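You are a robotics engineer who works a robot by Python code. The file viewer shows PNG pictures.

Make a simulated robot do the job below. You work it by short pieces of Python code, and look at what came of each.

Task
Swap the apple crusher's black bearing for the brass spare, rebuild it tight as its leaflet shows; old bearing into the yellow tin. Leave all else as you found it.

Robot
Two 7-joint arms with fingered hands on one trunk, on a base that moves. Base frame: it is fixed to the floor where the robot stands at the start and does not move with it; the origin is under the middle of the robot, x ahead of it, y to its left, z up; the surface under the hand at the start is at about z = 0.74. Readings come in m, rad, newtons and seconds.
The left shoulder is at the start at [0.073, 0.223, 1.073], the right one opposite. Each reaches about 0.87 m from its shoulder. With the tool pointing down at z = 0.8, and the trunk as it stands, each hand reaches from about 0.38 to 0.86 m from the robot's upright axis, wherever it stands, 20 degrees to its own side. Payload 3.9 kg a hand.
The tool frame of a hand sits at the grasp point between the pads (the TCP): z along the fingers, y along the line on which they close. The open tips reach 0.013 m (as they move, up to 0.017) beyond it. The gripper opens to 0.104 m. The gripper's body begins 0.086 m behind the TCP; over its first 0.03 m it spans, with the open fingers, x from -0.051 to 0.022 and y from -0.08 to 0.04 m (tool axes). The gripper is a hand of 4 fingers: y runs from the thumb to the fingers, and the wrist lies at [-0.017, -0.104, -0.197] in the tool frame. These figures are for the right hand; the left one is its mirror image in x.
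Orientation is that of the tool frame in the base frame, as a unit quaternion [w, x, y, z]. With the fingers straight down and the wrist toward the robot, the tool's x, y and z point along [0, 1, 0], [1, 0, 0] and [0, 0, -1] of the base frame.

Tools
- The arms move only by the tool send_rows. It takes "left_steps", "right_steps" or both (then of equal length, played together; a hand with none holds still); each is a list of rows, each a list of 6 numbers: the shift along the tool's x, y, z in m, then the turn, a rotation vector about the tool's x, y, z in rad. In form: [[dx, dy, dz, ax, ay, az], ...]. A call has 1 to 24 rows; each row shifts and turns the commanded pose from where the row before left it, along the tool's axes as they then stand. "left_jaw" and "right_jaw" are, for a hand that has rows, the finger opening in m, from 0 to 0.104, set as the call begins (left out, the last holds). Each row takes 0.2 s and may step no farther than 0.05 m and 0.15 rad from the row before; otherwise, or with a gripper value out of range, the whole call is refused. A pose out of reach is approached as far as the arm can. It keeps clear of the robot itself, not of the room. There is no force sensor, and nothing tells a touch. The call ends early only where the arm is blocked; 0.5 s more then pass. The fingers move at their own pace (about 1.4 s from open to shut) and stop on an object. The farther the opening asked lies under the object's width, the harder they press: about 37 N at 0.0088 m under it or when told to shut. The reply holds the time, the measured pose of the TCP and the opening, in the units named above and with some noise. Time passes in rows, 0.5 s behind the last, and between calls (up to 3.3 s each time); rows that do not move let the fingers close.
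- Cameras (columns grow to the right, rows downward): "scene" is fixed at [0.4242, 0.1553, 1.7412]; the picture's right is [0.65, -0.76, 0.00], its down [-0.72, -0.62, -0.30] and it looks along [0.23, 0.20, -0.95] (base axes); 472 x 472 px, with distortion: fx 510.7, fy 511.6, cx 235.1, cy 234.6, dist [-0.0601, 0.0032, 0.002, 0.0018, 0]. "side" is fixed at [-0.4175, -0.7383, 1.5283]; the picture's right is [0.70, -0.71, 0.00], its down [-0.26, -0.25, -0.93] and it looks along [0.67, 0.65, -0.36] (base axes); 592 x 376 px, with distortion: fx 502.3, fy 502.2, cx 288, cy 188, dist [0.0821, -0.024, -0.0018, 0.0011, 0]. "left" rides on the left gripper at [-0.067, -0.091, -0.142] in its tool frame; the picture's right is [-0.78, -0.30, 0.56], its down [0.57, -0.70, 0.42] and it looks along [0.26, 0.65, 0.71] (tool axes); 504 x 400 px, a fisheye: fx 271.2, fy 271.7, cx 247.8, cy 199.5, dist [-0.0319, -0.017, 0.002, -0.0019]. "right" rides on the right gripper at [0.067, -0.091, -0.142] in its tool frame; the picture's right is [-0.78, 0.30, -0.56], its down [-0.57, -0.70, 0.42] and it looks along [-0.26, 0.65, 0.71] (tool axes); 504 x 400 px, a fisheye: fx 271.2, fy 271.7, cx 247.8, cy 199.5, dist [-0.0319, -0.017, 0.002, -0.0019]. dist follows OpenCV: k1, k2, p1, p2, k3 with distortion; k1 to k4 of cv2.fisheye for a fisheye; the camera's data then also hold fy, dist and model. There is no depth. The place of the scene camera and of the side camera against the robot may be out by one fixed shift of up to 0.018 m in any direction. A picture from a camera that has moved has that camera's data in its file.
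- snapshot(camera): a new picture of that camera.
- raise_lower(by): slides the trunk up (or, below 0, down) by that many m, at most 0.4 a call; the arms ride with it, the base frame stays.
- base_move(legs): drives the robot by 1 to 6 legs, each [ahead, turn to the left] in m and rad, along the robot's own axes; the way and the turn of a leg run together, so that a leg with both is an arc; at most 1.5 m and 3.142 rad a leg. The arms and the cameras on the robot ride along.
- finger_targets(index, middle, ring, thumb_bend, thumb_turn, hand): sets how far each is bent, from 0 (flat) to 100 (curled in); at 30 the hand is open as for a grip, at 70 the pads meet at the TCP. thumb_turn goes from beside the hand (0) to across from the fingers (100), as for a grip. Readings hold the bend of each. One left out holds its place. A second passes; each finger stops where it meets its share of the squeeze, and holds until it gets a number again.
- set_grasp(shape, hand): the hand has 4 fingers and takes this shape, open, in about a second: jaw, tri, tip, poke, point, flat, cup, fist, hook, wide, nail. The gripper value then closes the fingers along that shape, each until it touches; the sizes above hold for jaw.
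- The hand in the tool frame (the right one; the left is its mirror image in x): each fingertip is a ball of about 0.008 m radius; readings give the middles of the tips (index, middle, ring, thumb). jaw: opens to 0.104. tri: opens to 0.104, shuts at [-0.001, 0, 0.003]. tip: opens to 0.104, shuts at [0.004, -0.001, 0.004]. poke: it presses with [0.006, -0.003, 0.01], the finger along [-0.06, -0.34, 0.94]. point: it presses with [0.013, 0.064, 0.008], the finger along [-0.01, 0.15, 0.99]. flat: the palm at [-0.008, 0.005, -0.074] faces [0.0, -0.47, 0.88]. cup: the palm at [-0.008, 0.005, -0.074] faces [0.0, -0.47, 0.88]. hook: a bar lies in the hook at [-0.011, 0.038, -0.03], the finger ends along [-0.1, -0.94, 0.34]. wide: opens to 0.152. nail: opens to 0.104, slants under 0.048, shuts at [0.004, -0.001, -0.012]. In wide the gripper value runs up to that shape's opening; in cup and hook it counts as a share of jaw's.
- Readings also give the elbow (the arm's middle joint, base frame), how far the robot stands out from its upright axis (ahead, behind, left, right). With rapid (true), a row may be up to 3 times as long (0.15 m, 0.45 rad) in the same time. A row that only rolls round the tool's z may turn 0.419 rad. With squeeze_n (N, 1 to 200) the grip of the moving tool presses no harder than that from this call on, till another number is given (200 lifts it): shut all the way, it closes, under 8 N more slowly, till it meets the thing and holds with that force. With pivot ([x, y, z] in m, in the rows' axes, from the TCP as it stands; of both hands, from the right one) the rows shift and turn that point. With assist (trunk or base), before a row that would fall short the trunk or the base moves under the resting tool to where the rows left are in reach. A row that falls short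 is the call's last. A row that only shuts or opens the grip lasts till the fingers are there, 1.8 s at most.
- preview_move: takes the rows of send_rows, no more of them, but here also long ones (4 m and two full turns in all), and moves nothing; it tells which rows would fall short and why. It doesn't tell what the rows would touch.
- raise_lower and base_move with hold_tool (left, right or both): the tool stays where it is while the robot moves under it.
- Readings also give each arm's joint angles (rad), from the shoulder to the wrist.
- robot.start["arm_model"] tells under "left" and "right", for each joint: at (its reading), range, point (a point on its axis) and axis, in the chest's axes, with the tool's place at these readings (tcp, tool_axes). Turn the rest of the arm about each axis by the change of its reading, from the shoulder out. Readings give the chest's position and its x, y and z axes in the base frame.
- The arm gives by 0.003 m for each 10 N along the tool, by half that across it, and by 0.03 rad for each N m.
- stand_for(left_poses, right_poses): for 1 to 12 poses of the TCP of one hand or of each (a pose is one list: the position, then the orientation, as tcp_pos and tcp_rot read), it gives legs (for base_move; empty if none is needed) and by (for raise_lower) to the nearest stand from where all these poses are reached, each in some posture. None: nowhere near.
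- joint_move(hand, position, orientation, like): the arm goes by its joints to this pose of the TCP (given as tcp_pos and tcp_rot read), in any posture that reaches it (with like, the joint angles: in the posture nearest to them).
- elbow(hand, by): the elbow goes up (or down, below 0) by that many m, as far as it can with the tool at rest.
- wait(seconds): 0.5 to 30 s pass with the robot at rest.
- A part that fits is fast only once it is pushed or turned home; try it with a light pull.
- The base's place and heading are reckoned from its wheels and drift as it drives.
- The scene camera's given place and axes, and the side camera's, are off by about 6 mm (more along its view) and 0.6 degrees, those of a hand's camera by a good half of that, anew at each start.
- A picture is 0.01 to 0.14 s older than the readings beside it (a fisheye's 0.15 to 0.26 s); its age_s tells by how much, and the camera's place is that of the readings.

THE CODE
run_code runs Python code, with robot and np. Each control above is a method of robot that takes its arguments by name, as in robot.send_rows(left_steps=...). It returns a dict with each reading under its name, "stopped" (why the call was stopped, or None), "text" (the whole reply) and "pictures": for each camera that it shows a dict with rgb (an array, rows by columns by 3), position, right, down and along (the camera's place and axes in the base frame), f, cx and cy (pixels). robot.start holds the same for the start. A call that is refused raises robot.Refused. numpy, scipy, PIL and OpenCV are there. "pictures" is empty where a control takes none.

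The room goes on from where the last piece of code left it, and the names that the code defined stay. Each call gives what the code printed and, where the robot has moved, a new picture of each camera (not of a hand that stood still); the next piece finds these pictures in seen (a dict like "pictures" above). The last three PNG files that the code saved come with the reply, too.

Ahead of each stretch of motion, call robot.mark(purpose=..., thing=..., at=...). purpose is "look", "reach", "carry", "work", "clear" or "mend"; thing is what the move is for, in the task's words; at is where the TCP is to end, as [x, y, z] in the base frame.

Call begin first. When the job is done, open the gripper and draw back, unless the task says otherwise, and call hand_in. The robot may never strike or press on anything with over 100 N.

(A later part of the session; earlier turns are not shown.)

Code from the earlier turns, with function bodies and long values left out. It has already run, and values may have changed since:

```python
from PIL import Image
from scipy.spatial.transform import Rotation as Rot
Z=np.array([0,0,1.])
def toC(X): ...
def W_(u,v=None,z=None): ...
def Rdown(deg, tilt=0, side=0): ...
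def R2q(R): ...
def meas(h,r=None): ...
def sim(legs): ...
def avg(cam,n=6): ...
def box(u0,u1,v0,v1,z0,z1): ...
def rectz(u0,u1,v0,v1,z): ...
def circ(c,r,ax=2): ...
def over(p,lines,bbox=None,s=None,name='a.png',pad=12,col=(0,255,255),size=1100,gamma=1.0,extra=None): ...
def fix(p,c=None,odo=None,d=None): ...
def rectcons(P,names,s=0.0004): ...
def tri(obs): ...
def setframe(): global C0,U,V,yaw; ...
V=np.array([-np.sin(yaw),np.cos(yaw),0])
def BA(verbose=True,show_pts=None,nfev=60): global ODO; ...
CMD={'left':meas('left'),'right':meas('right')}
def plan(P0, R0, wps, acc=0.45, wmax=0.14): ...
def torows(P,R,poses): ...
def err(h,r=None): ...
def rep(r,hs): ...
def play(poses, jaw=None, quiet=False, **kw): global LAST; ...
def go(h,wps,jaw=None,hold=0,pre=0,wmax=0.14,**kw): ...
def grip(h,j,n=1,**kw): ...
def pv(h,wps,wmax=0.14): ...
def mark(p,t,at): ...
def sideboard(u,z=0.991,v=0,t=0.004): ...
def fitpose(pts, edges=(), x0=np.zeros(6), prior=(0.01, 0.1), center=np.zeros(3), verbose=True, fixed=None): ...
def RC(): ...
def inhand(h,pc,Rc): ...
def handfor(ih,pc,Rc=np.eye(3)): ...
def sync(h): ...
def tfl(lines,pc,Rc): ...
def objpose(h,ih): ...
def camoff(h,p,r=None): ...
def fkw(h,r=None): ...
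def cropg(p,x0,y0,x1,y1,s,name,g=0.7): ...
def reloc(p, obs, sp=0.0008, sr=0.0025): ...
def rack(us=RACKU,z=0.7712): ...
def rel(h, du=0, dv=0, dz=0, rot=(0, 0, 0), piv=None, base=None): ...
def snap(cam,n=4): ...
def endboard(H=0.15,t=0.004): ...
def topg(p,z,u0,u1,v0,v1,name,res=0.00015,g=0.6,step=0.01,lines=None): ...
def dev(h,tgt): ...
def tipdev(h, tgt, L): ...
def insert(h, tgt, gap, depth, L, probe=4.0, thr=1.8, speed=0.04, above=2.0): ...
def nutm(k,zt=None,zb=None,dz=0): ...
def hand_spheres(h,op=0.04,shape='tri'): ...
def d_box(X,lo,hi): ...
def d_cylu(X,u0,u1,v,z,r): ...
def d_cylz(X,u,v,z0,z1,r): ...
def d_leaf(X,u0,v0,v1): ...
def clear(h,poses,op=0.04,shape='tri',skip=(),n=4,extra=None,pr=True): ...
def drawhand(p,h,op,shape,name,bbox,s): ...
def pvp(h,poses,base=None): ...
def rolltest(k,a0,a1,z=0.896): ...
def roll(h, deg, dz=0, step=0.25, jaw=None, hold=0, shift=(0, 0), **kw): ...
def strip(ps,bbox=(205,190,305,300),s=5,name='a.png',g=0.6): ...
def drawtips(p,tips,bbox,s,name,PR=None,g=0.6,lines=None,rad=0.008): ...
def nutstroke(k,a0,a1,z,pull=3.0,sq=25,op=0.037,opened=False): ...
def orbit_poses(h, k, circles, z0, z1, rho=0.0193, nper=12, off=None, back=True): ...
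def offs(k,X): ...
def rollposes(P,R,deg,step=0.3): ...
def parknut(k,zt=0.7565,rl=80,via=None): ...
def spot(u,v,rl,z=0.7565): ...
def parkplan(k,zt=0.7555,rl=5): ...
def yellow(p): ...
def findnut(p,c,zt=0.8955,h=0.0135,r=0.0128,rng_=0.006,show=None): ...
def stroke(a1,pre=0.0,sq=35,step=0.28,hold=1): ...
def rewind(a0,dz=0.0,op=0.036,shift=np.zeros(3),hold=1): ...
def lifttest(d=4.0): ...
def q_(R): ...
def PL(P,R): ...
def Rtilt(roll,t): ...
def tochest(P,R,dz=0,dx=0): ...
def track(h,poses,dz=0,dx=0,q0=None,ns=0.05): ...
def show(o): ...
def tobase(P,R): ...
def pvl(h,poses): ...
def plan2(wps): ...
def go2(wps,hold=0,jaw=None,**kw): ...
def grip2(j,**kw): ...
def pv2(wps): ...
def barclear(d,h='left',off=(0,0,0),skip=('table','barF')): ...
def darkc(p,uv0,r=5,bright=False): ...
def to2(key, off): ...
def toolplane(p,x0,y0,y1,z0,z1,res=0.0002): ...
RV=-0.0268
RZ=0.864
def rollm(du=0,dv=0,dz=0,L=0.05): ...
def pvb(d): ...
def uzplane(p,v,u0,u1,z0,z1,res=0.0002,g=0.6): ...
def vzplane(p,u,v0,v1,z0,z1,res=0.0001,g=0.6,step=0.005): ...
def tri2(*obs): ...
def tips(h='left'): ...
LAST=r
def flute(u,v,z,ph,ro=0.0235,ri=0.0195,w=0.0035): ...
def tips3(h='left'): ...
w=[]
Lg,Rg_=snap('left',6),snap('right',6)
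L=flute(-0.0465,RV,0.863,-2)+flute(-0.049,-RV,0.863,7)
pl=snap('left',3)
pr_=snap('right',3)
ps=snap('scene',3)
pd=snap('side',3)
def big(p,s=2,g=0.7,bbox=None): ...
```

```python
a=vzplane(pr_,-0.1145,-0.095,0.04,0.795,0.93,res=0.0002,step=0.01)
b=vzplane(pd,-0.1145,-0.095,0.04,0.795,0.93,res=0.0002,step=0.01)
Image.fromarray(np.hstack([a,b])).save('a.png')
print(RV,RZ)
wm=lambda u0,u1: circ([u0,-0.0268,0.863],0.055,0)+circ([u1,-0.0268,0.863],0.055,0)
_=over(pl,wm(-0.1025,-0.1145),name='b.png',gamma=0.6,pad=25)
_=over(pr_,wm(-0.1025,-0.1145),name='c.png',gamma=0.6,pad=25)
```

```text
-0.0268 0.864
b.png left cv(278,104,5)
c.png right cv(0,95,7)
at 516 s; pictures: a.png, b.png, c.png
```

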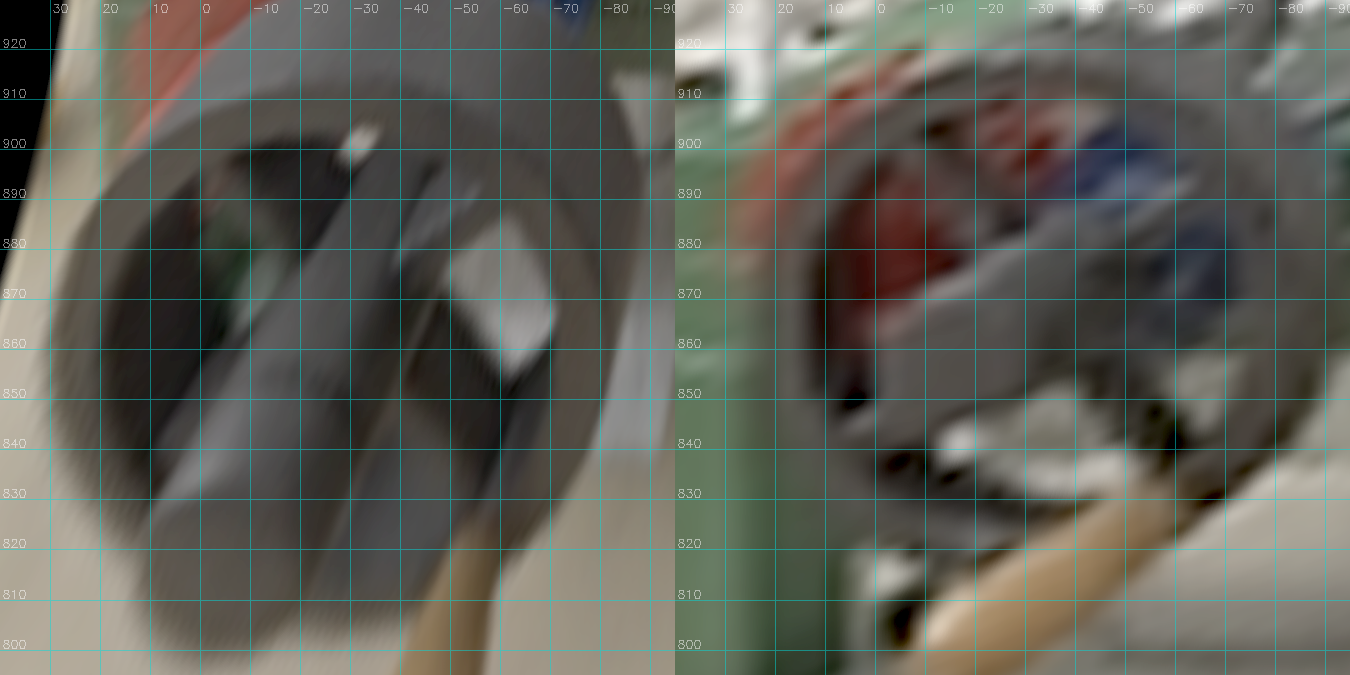

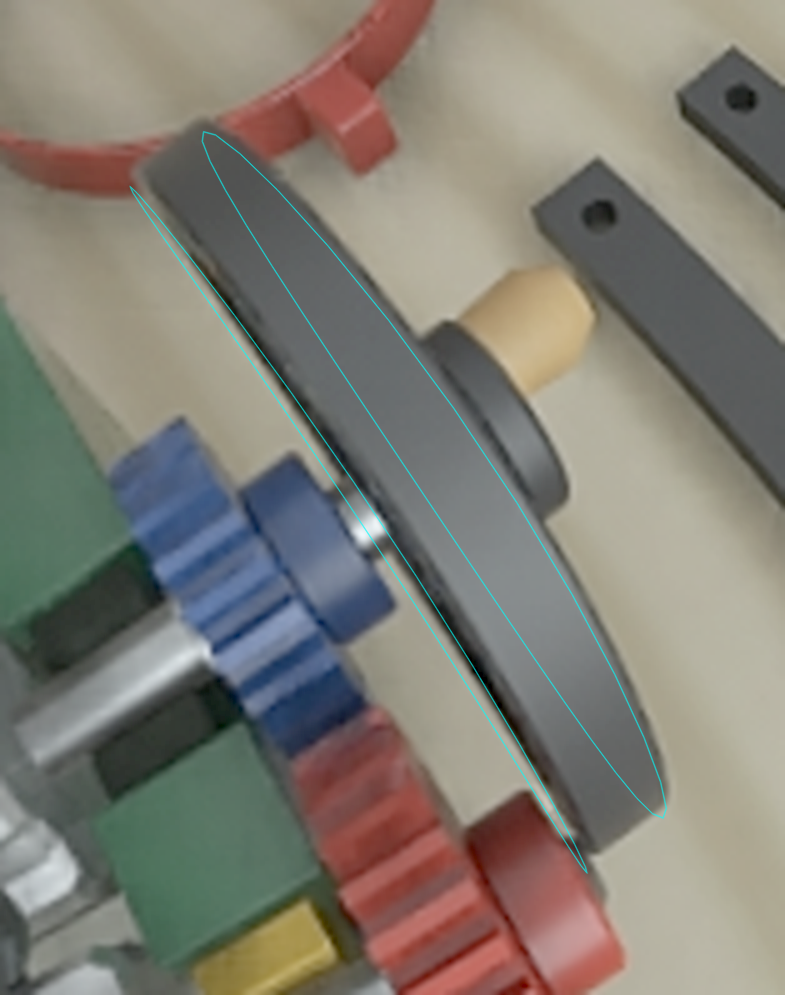

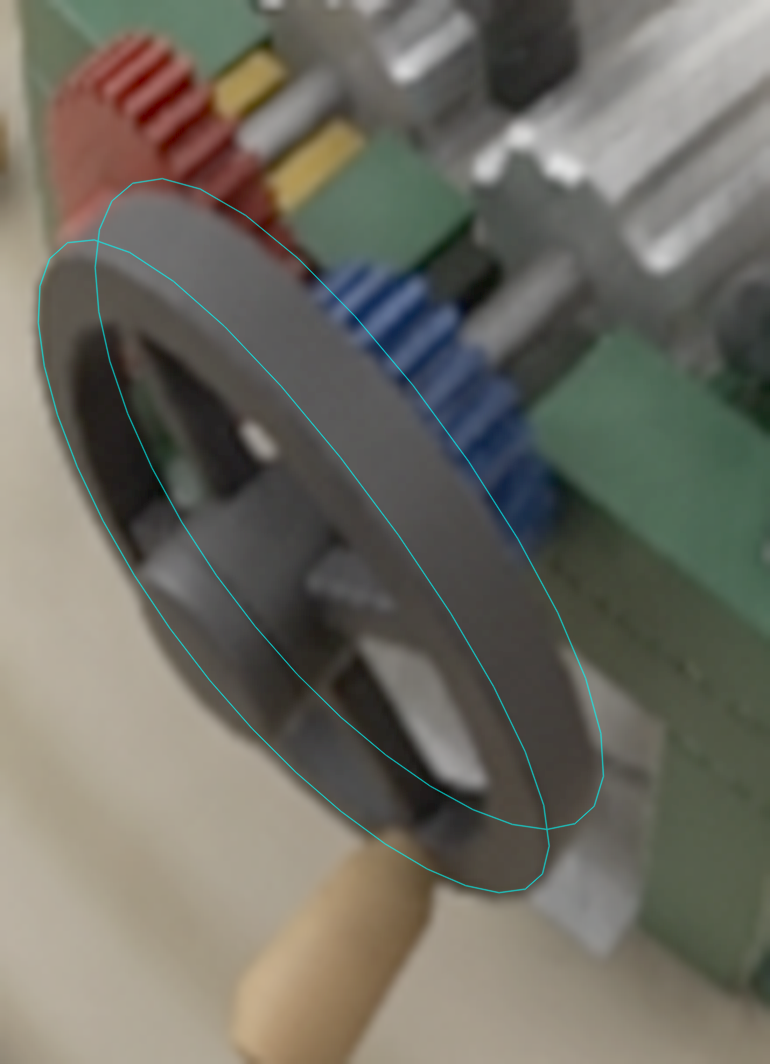

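```python
AZ=0.863; PV=(0.073,RV,AZ-0.004); TH=17
def xf(pose,rot=(0,0,0),piv=(0,0,0),d=(0,0,0)):
    P,R=pose; Q=Rot.from_rotvec(RC()@np.radians(rot)).as_matrix(); c=W_(piv)
    return c+Q@(P-c)+RC()@np.array(d,float), Q@R
WR0=(W_(-0.109,-0.031,0.910),Rdown(0))
UG=-0.018
L0=xf((W_(UG,RV,AZ+0.0035-0.0045),Rdown(-90)),(7,0,0),(0,RV,AZ))
LG=xf(L0,(0,TH,0),PV); WR1=xf(WR0,(0,TH,0),PV)
LH=(LG[0]-LG[1][:,2]*0.010,LG[1])
for n,p in [('L0',L0),('LG',LG),('LH',LH),('WR1',WR1)]: print(n,toC(p[0]).round(4))
for t in ([-0.009,0.0315,0.004],[0.011,0.0315,0.004],[0,-0.0315,0.003]): print((toC(LG[0]+LG[1]@np.array(t))*1000).round(1))
print('axis at grip',toC(xf((W_(UG,RV,AZ),np.eye(3)),(0,TH,0),PV)[0]))
def hh(pl_,pr__,opl=0.058,opr=0.034):
    A=hand_spheres('left',opl); B=hand_spheres('right',opr)
    XA=pl_[0]+A[:,:3]@pl_[1].T; XB=pr__[0]+B[:,:3]@pr__[1].T
    D=np.linalg.norm(XA[:,None]-XB[None],axis=2)-A[:,3][:,None]-B[:,3][None]
    i,j=np.unravel_index(D.argmin(),D.shape); return round(D.min()*1000,1),A[i,:3].round(3),B[j,:3].round(3)
print(hh(LH,WR0)); print(hh(LH,WR1,opr=0.012)); print(hh(LG,WR1,0.047,0.012))
P,R=CMD['left']
pL=plan(P,R,[(P+Z*0.020,None,0.06,0.008),(*LH,0.08,0.01)])
Pr,Rr=CMD['right']
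pR=plan(Pr,Rr,[(W_(-0.109,-0.045,0.945),Rdown(0),0.2,0.025),(*WR0,0.06,0.01)])
print(len(pL),len(pR),[hh(pL[min(i,len(pL)-1)],pR[i])[0] for i in range(len(pR))])
clear('left',pL,0.058); clear('right',pR,0.036)
pT=[xf(WR0,(0,t,0),PV) for t in np.linspace(0,TH,6)[1:]]
_=pvb({'left':pL,'right':pR+pT})
```

```text
L0 [-0.018  -0.0267  0.862 ]
LG [-0.0131 -0.0267  0.8885]
LH [-0.0102 -0.0279  0.898 ]
WR1 [-0.0861 -0.031   0.961 ]
[-24.  -57.5 883.6]
[ -4.9 -57.5 877.8]
[-12.9   5.  889.3]
axis at grip [-0.0129 -0.0268  0.8894]
(np.float64(49.4), array([-0.01 ,  0.042, -0.012]), array([-0.012,  0.035, -0.02 ]))
(np.float64(25.3), array([-0.011,  0.022, -0.09 ]), array([-0.038,  0.032, -0.055]))
(np.float64(25.3), array([ 0.014, -0.005, -0.105]), array([-0.013,  0.034, -0.05 ]))
4 8 [np.float64(87.9), np.float64(63.7), np.float64(45.7), np.float64(48.1), np.float64(49.8), np.float64(50.3), np.float64(50.2), np.float64(49.4)]
clear: rollL -3mm(row 0, z3) | rollR 2mm(row 0, z3) | frame 11mm(row 0, z4) | blue 33mm(row 0, z4)
clear: blue 10mm(row 7, z4) | wheel 12mm(row 6, z3) | red 24mm(row 7, z4) | rollR 29mm(row 7, z4)
13 rows: every row is in reach
left
at 520 s; pictures: scene, side
```

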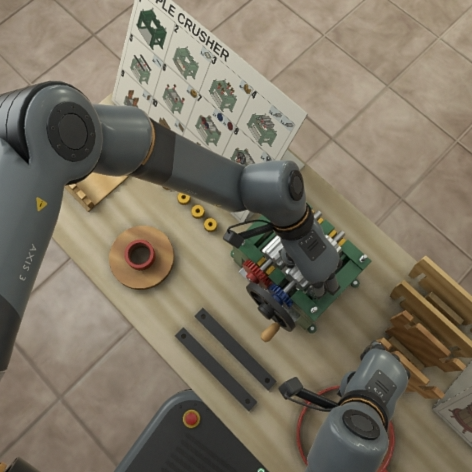

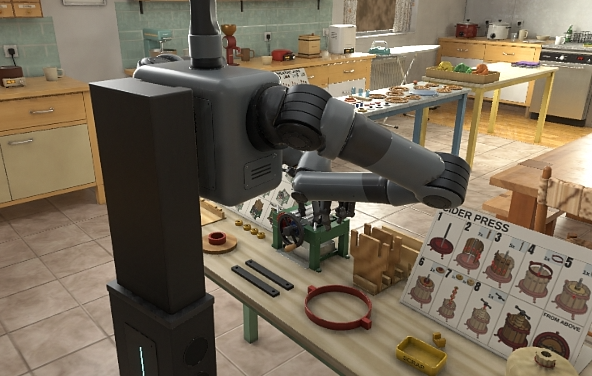

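```python
TH=16.5; UG=-0.024
L0=xf((W_(UG,RV,AZ+0.0035-0.0045),Rdown(-90)),(7,0,0),(0,RV,AZ))
LG=xf(L0,(0,TH,0),PV); WR1=xf(WR0,(0,TH,0),PV); LH=(LG[0]-LG[1][:,2]*0.010,LG[1])
print(hh(LH,WR1,opr=0.012),hh(LG,WR1,0.047,0.012))
P,R=CMD['left']
pL=plan(P,R,[(P+Z*0.022,None,0.05,0.008),(*LH,0.03,0.01)],wmax=0.07)
mark('mend','right roller (by its wheel)',WR0[0])
r=play({'left':pL,'right':pR+pR[-1:]})
tips3('left')
pl=snap('left',3); pr_=snap('right',3)
Image.fromarray(big(pl,2.2)).save('a.png'); Image.fromarray(big(pr_,2.2)).save('b.png')
P,R=meas('right'); print([(toC(P+R@np.array(LAST['right_fingertips'][i]))*1000).round(1) for i in (0,3)])
```

```text
(np.float64(19.5), array([-0.011,  0.022, -0.09 ]), array([-0.038,  0.032, -0.055])) (np.float64(19.4), array([ 0.014, -0.005, -0.105]), array([-0.013,  0.034, -0.05 ]))
left t=521.9 C=[-14.6 -27.9 898.1] roll=-92.1 err mm=[ 1.7  0.  -0.8] deg=[-0.3 -0.1 -0.2] open=0.0418 q=[ 1.52  0.55 -2.35  1.07 -0.08  0.97  1.41] 
right t=521.9 C=[-110.3  -32.1  909.2] roll=0.1 err mm=[-1.3 -1.1 -0.8] deg=[0.2 0.2 0.1] open=0.0390 q=[ 0.88  0.35 -1.56  1.86  0.24 -1.66  1.92] 
err [ 1.7  0.  -0.8] open 0.0418 [53.0, 54.0, 95.0, 54.0, 100.0] [array([-25.3, -56.6, 893.3]), array([ -6.1, -56. , 887.7]), array([-14.5,   2.3, 898.6])]
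[array([-84.1, -23.7, 905. ]), array([-138.6,  -32.2,  906. ])]
at 522 s; pictures: scene, right, left, side, a.png, b.png
```

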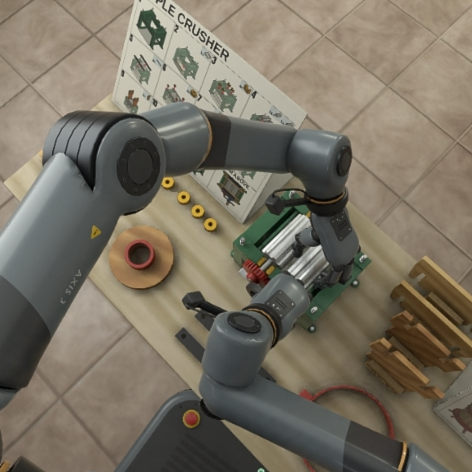

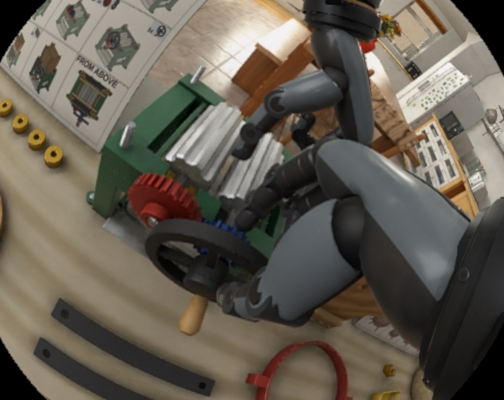

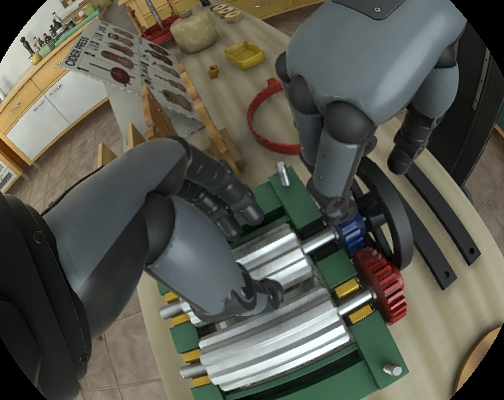

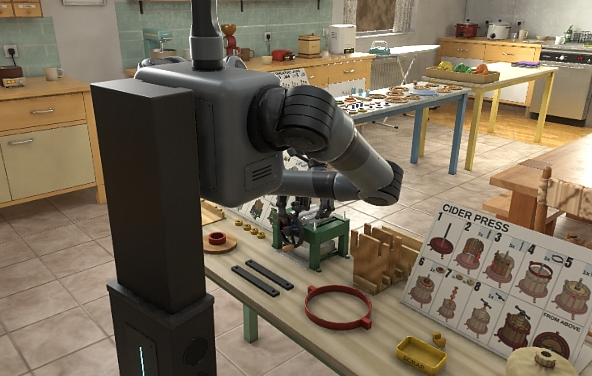

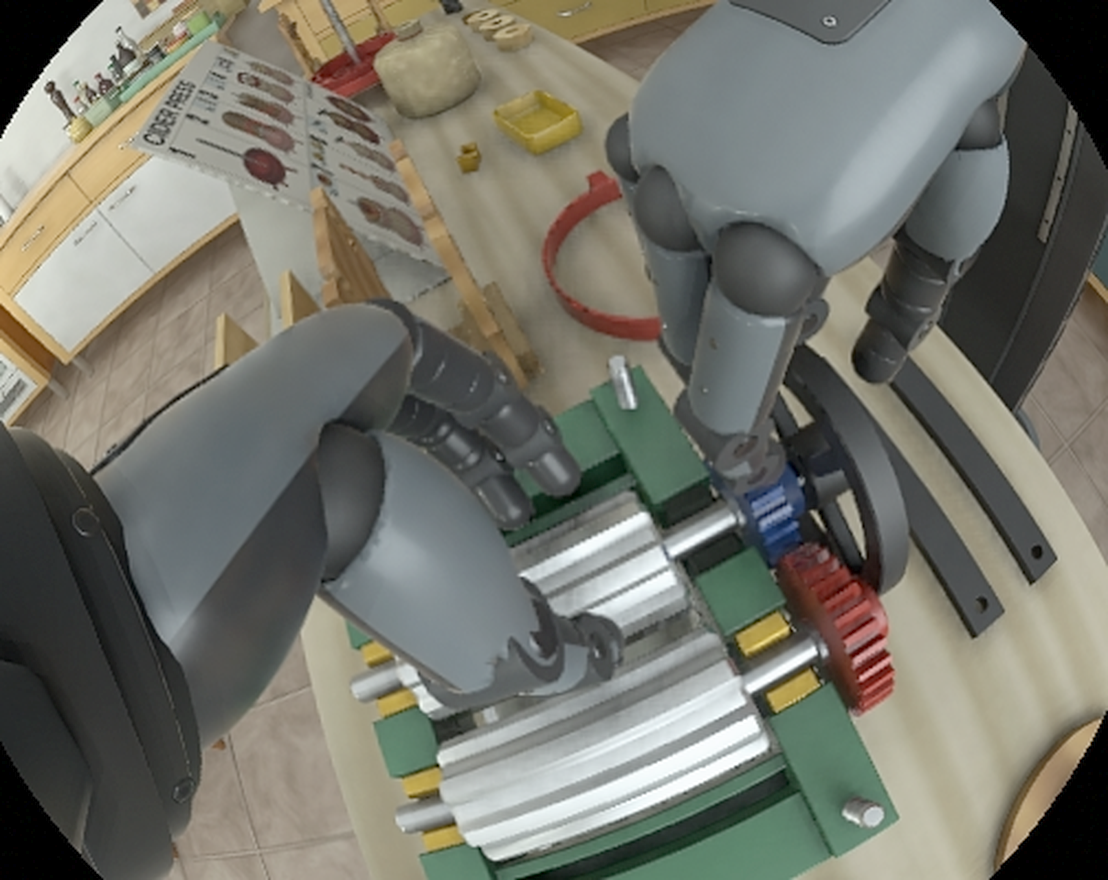

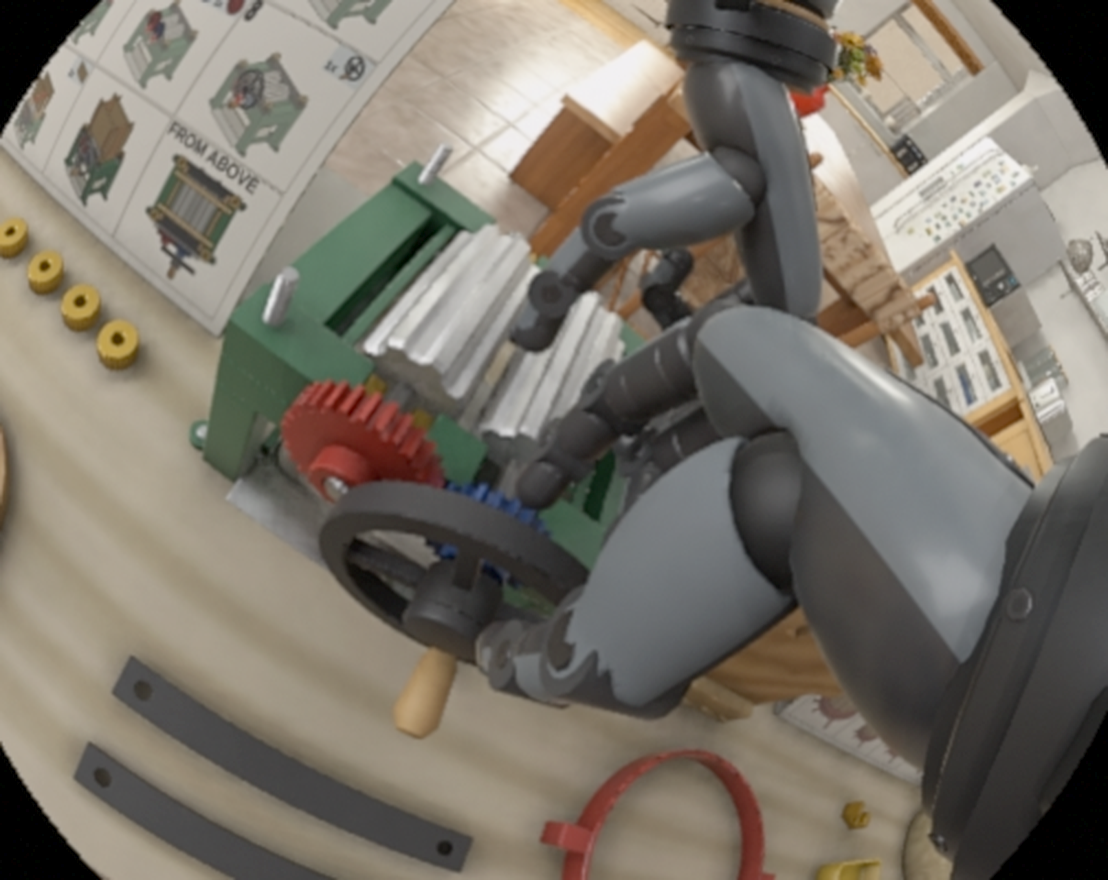

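```python
mark('work','right roller (front end, by its wheel)',WR1[0])
r=play({'left':[CMD['left']],'right':[CMD['right']]},{'left':0.058,'right':0.0},squeeze_n=200)
def tipsR():
    P,R=meas('right'); print('R err',err('right')[0].round(1),'open',LAST['right_opening'],[(toC(P+R@np.array(LAST['right_fingertips'][i]))*1000).round(1) for i in (0,3)])
tipsR()
pT=[xf(WR0,(0,t,0),PV) for t in (0.4,1.2,2.2,3.4,4.6,5.6,6.2)]
r=play({'right':pT})
tipsR()
pl=snap('left',3); pr_=snap('right',3)
Image.fromarray(big(pl,2.2)).save('a.png'); Image.fromarray(big(pr_,2.2)).save('b.png')
```

```text
left t=524.0 C=[-14.3 -28.2 898. ] roll=-92.1 err mm=[ 2.1 -0.3 -0.9] deg=[-0.3 -0.1 -0.2] open=0.0562 q=[ 1.52  0.55 -2.35  1.07 -0.08  0.97  1.41] 
right t=524.0 C=[-109.2  -32.6  908.9] roll=-0.4 err mm=[-0.2 -1.6 -1.1] deg=[ 0.1 -0.4 -0.4] open=0.0088 q=[ 0.88  0.35 -1.56  1.85  0.23 -1.66  1.93] 
R err [-0.2 -1.6 -1.1] open 0.0088 [array([-104.1,  -26.9,  908.2]), array([-114.8,  -33.4,  908.8])]
right t=525.7 C=[-104.4  -30.5  929.3] roll=-0.6 err mm=[-2.   0.5 -0.1] deg=[-0.2 -0.6 -0.6] open=0.0074 q=[ 0.89  0.36 -1.46  1.88  0.36 -1.67  1.86] 
R err [-2.   0.5 -0.1] open 0.0074 [array([-99.5, -23.3, 926.9]), array([-110. ,  -31.3,  929.7])]
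at 526 s; pictures: scene, right, left, side, a.png, b.png
```

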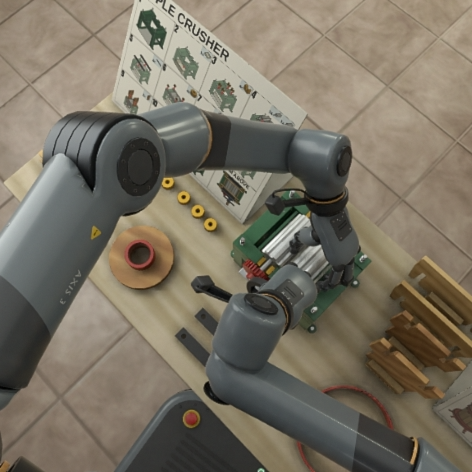

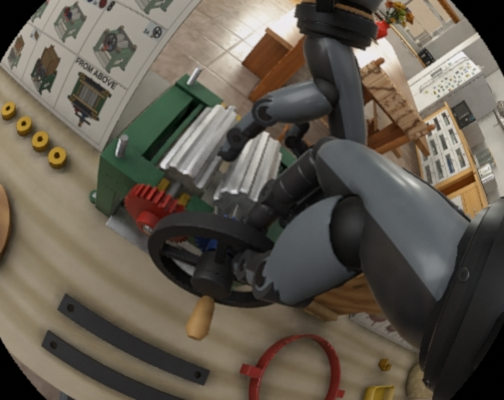

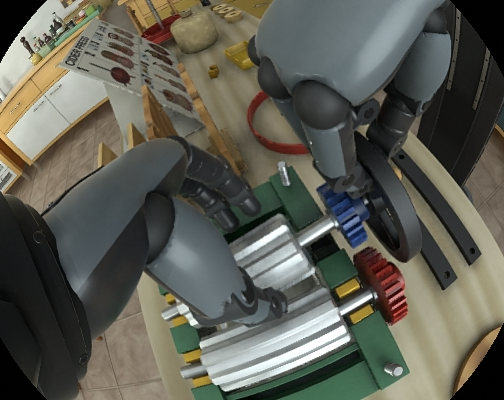

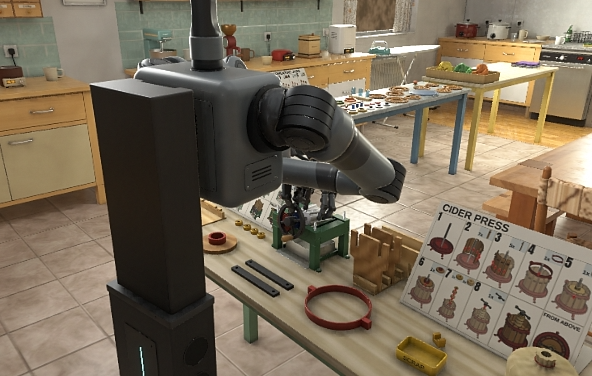

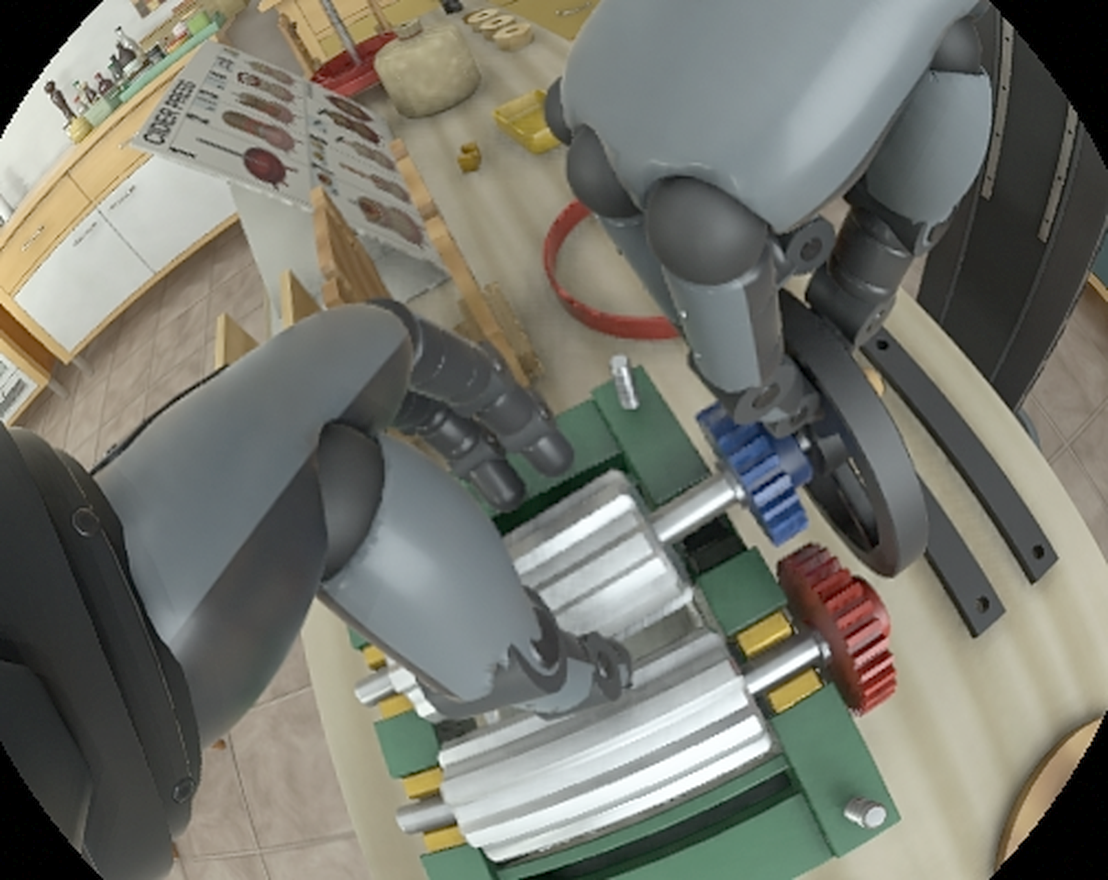

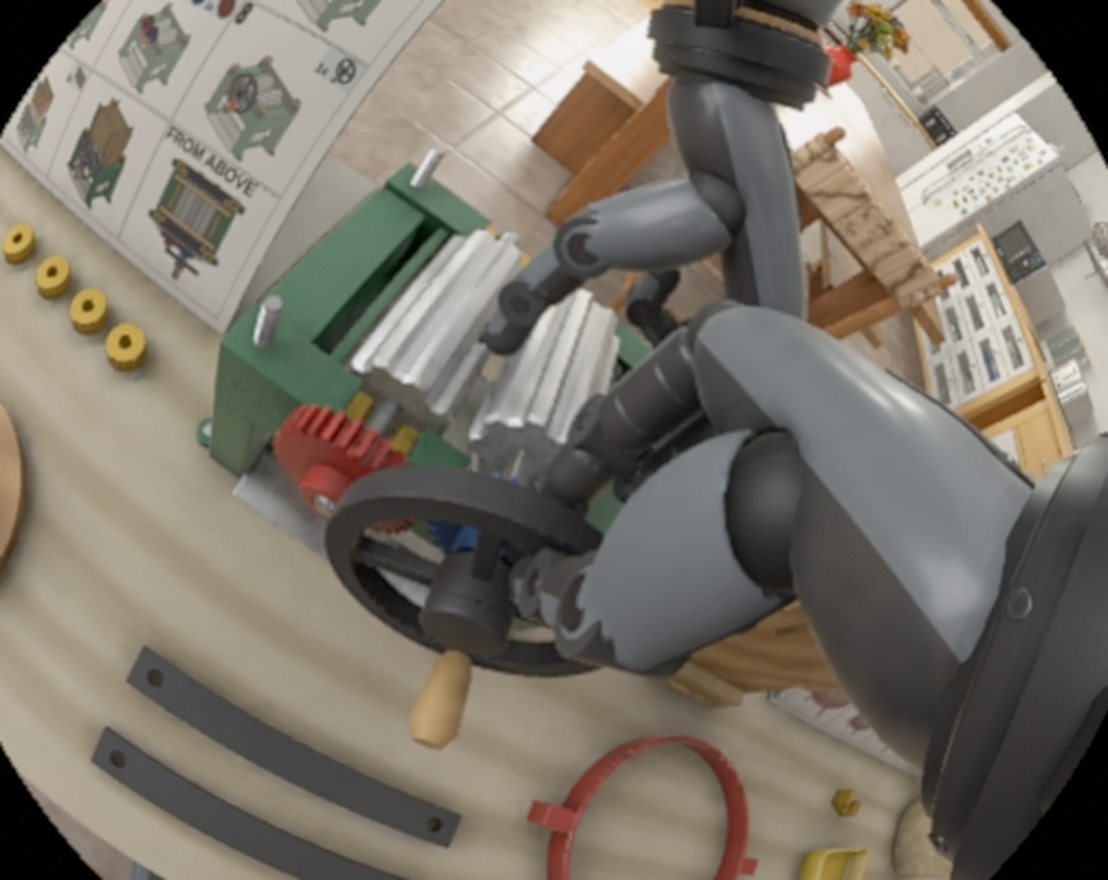

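```python
pT=[xf(WR0,(0,t,0),PV) for t in (6.8,8.2,10,11.8,13.5,15,16,16.5)]
r=play({'right':pT+pT[-1:]})
tipsR()
pl=snap('left',3); pr_=snap('right',3); ps=snap('scene',3)
def rmod(ph=0):
    c=lambda u,r: circ([u,0,0],r,0)
    L=flute(-0.049,0,0,ph)+flute(0.049,0,0,ph)+c(0.080,0.004)+c(-0.079,0.0235)+c(-0.090,0.0235)+c(-0.1065,0.055)+c(-0.1185,0.055)+c(-0.1185,0.045)
    L+=[np.array([[0.08,0,0],[-0.13,0,0]])]
    return L
def rplace(L,o,rot):
    Q=Rot.from_rotvec(np.radians(rot)).as_matrix(); return [np.array(o)+l@Q.T for l in L]
def rtilt(th,du=0.0025,yw=0):
    Q=Rot.from_euler('ZY',[yw,th],degrees=True); o=np.array(PV)+Q.apply(np.array([du,RV,AZ])-PV); return o,np.degrees(Q.as_rotvec())
M=rplace(rmod(-2),*rtilt(16.5))
_=over(pl,M,name='a.png',gamma=0.6,pad=30); _=over(pr_,M,name='b.png',gamma=0.6,pad=30); _=over(ps,M,name='c.png',gamma=0.6,pad=20)
```

```text
right t=527.6 C=[-88.9 -30.7 958.1] roll=-0.5 err mm=[-1.9  0.3 -1.5] deg=[-0.3 -0.5 -0.4] open=0.0071 q=[ 0.92  0.38 -1.3   1.87  0.61 -1.68  1.73] 
R err [-1.9  0.3 -1.5] open 0.0071 [array([-84.6, -23.5, 954.9]), array([-94.3, -31.5, 959.6])]
a.png left cv(131,75,3)
b.png right cv(112,101,4)
c.png scene cv(227,209,8)
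at 528 s; pictures: scene, right, side, a.png, b.png, c.png
```

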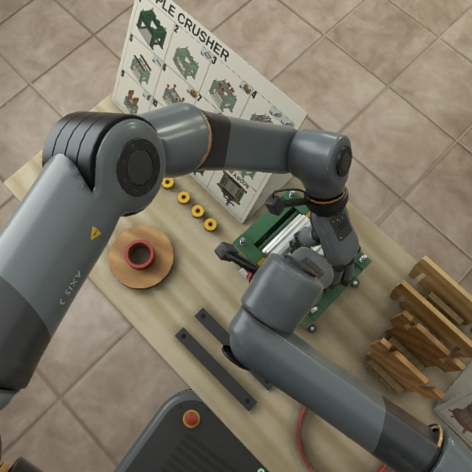

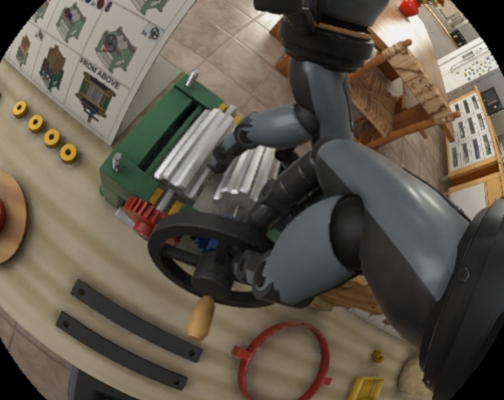

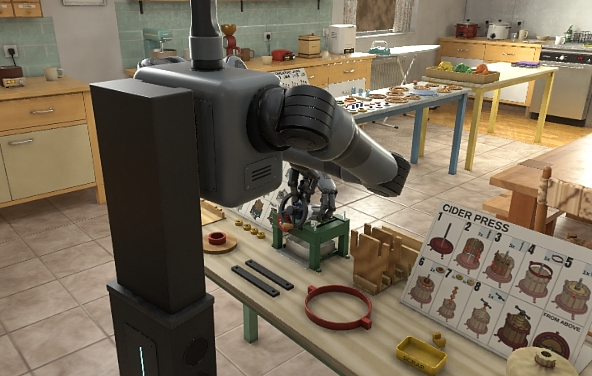

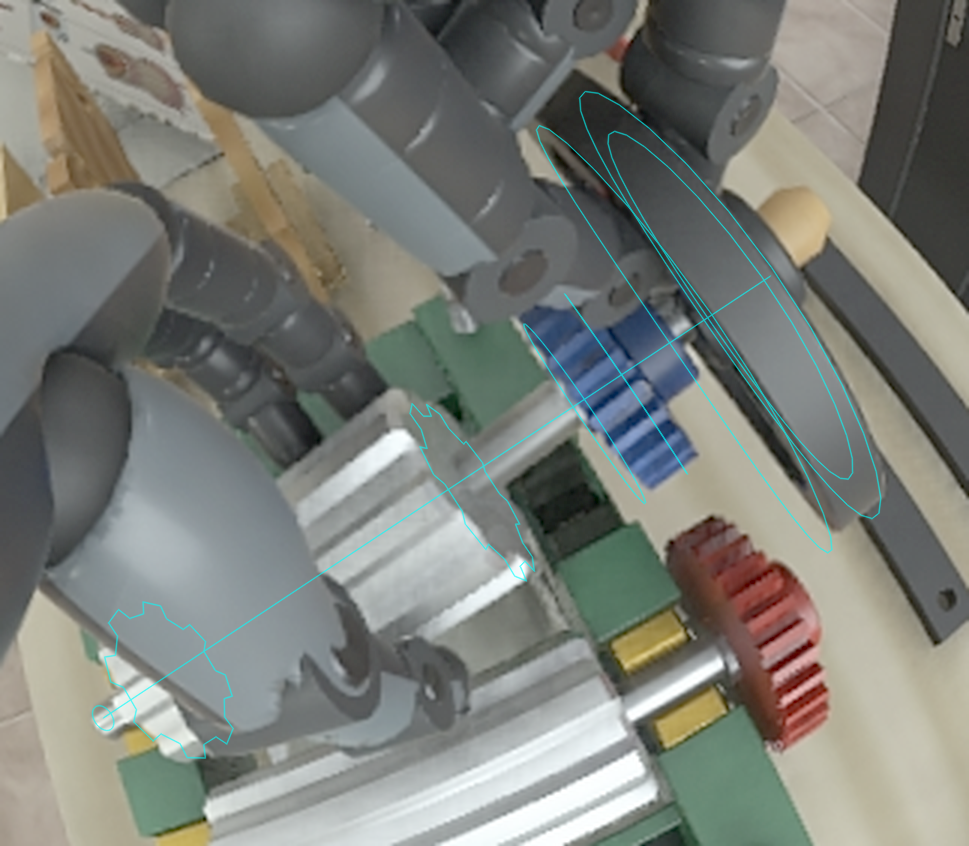

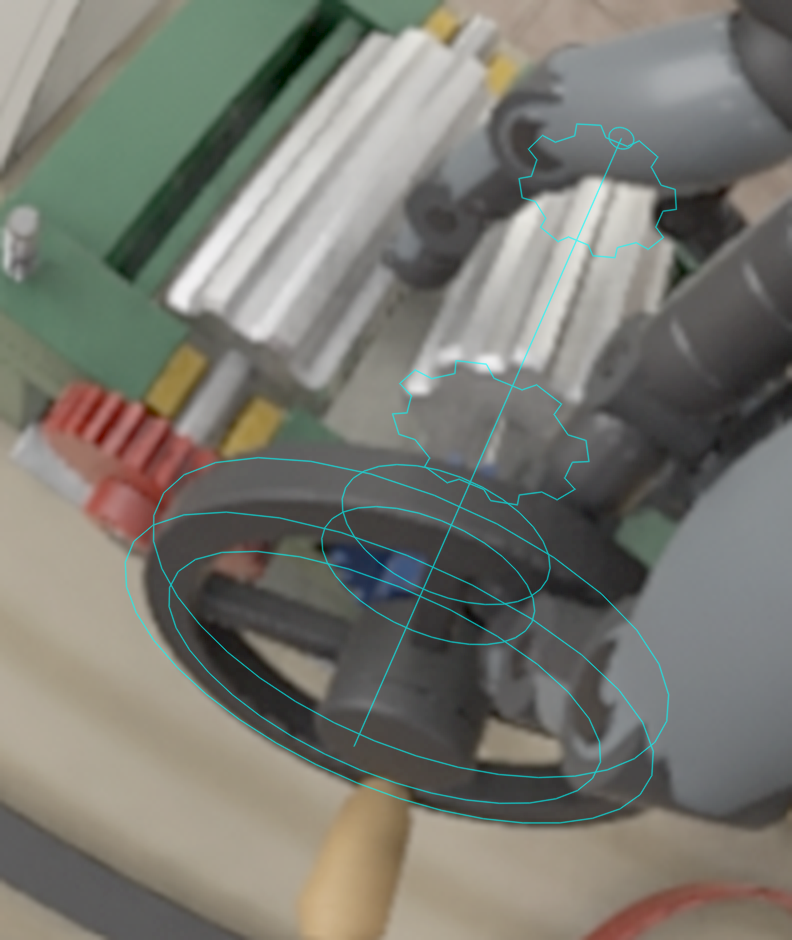

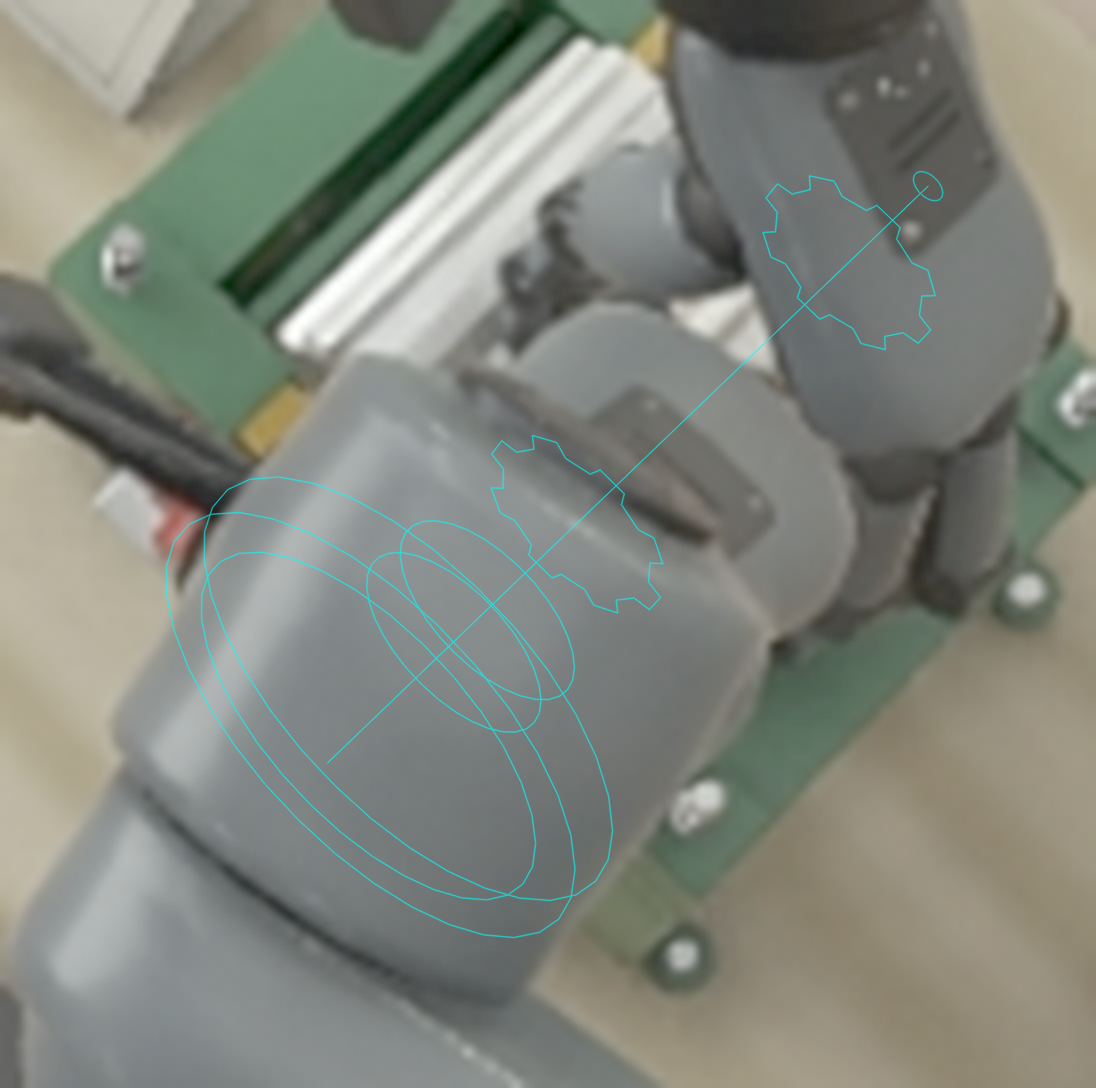

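```python
LG2=(LG[0]-V*0.0012,LG[1])
mark('reach','right roller',LG2[0])
r=go('left',[(*LG2,0.03)],hold=1)
tips3('left')
r=grip('left',0.0,squeeze_n=200)
tips3('left'); tipsR()
pl=snap('left',3); pr_=snap('right',3)
Image.fromarray(big(pl,2.2)).save('a.png'); Image.fromarray(big(pr_,2.2)).save('b.png')
```

```text
left t=528.7 C=[-18.9 -28.1 891.2] roll=-92.1 err mm=[ 0.3 -0.3  1.8] deg=[-0.3 -0.2 -0.2] open=0.0569 q=[ 1.48  0.56 -2.3   1.04 -0.14  0.97  1.43] 
err [ 0.3 -0.3  1.8] open 0.0569 [48.0, 48.0, 95.0, 49.0, 100.0] [array([-31. , -64.3, 886.6]), array([-10.3, -63.7, 880.7]), array([-18.9,   9.1, 892.5])]
left t=530.1 C=[-19.5 -28.4 887.8] roll=-92.1 err mm=[-0.3 -0.5 -1.6] deg=[-0.3 -0.2 -0.2] open=0.0376 q=[ 1.48  0.56 -2.3   1.04 -0.14  0.97  1.43] 
err [-0.3 -0.5 -1.6] open 0.0376 [57.0, 57.0, 97.0, 58.0, 100.0] [array([-29.5, -52.4, 883.5]), array([-11.1, -54.9, 879.4]), array([-19.3,   1.6, 888.4])]
R err [-1.4 -0.6  0.4] open 0.0071 [array([-84.2, -24.3, 957.8]), array([-93.9, -32.4, 961.4])]
at 530 s; pictures: scene, left, side, a.png, b.png
```

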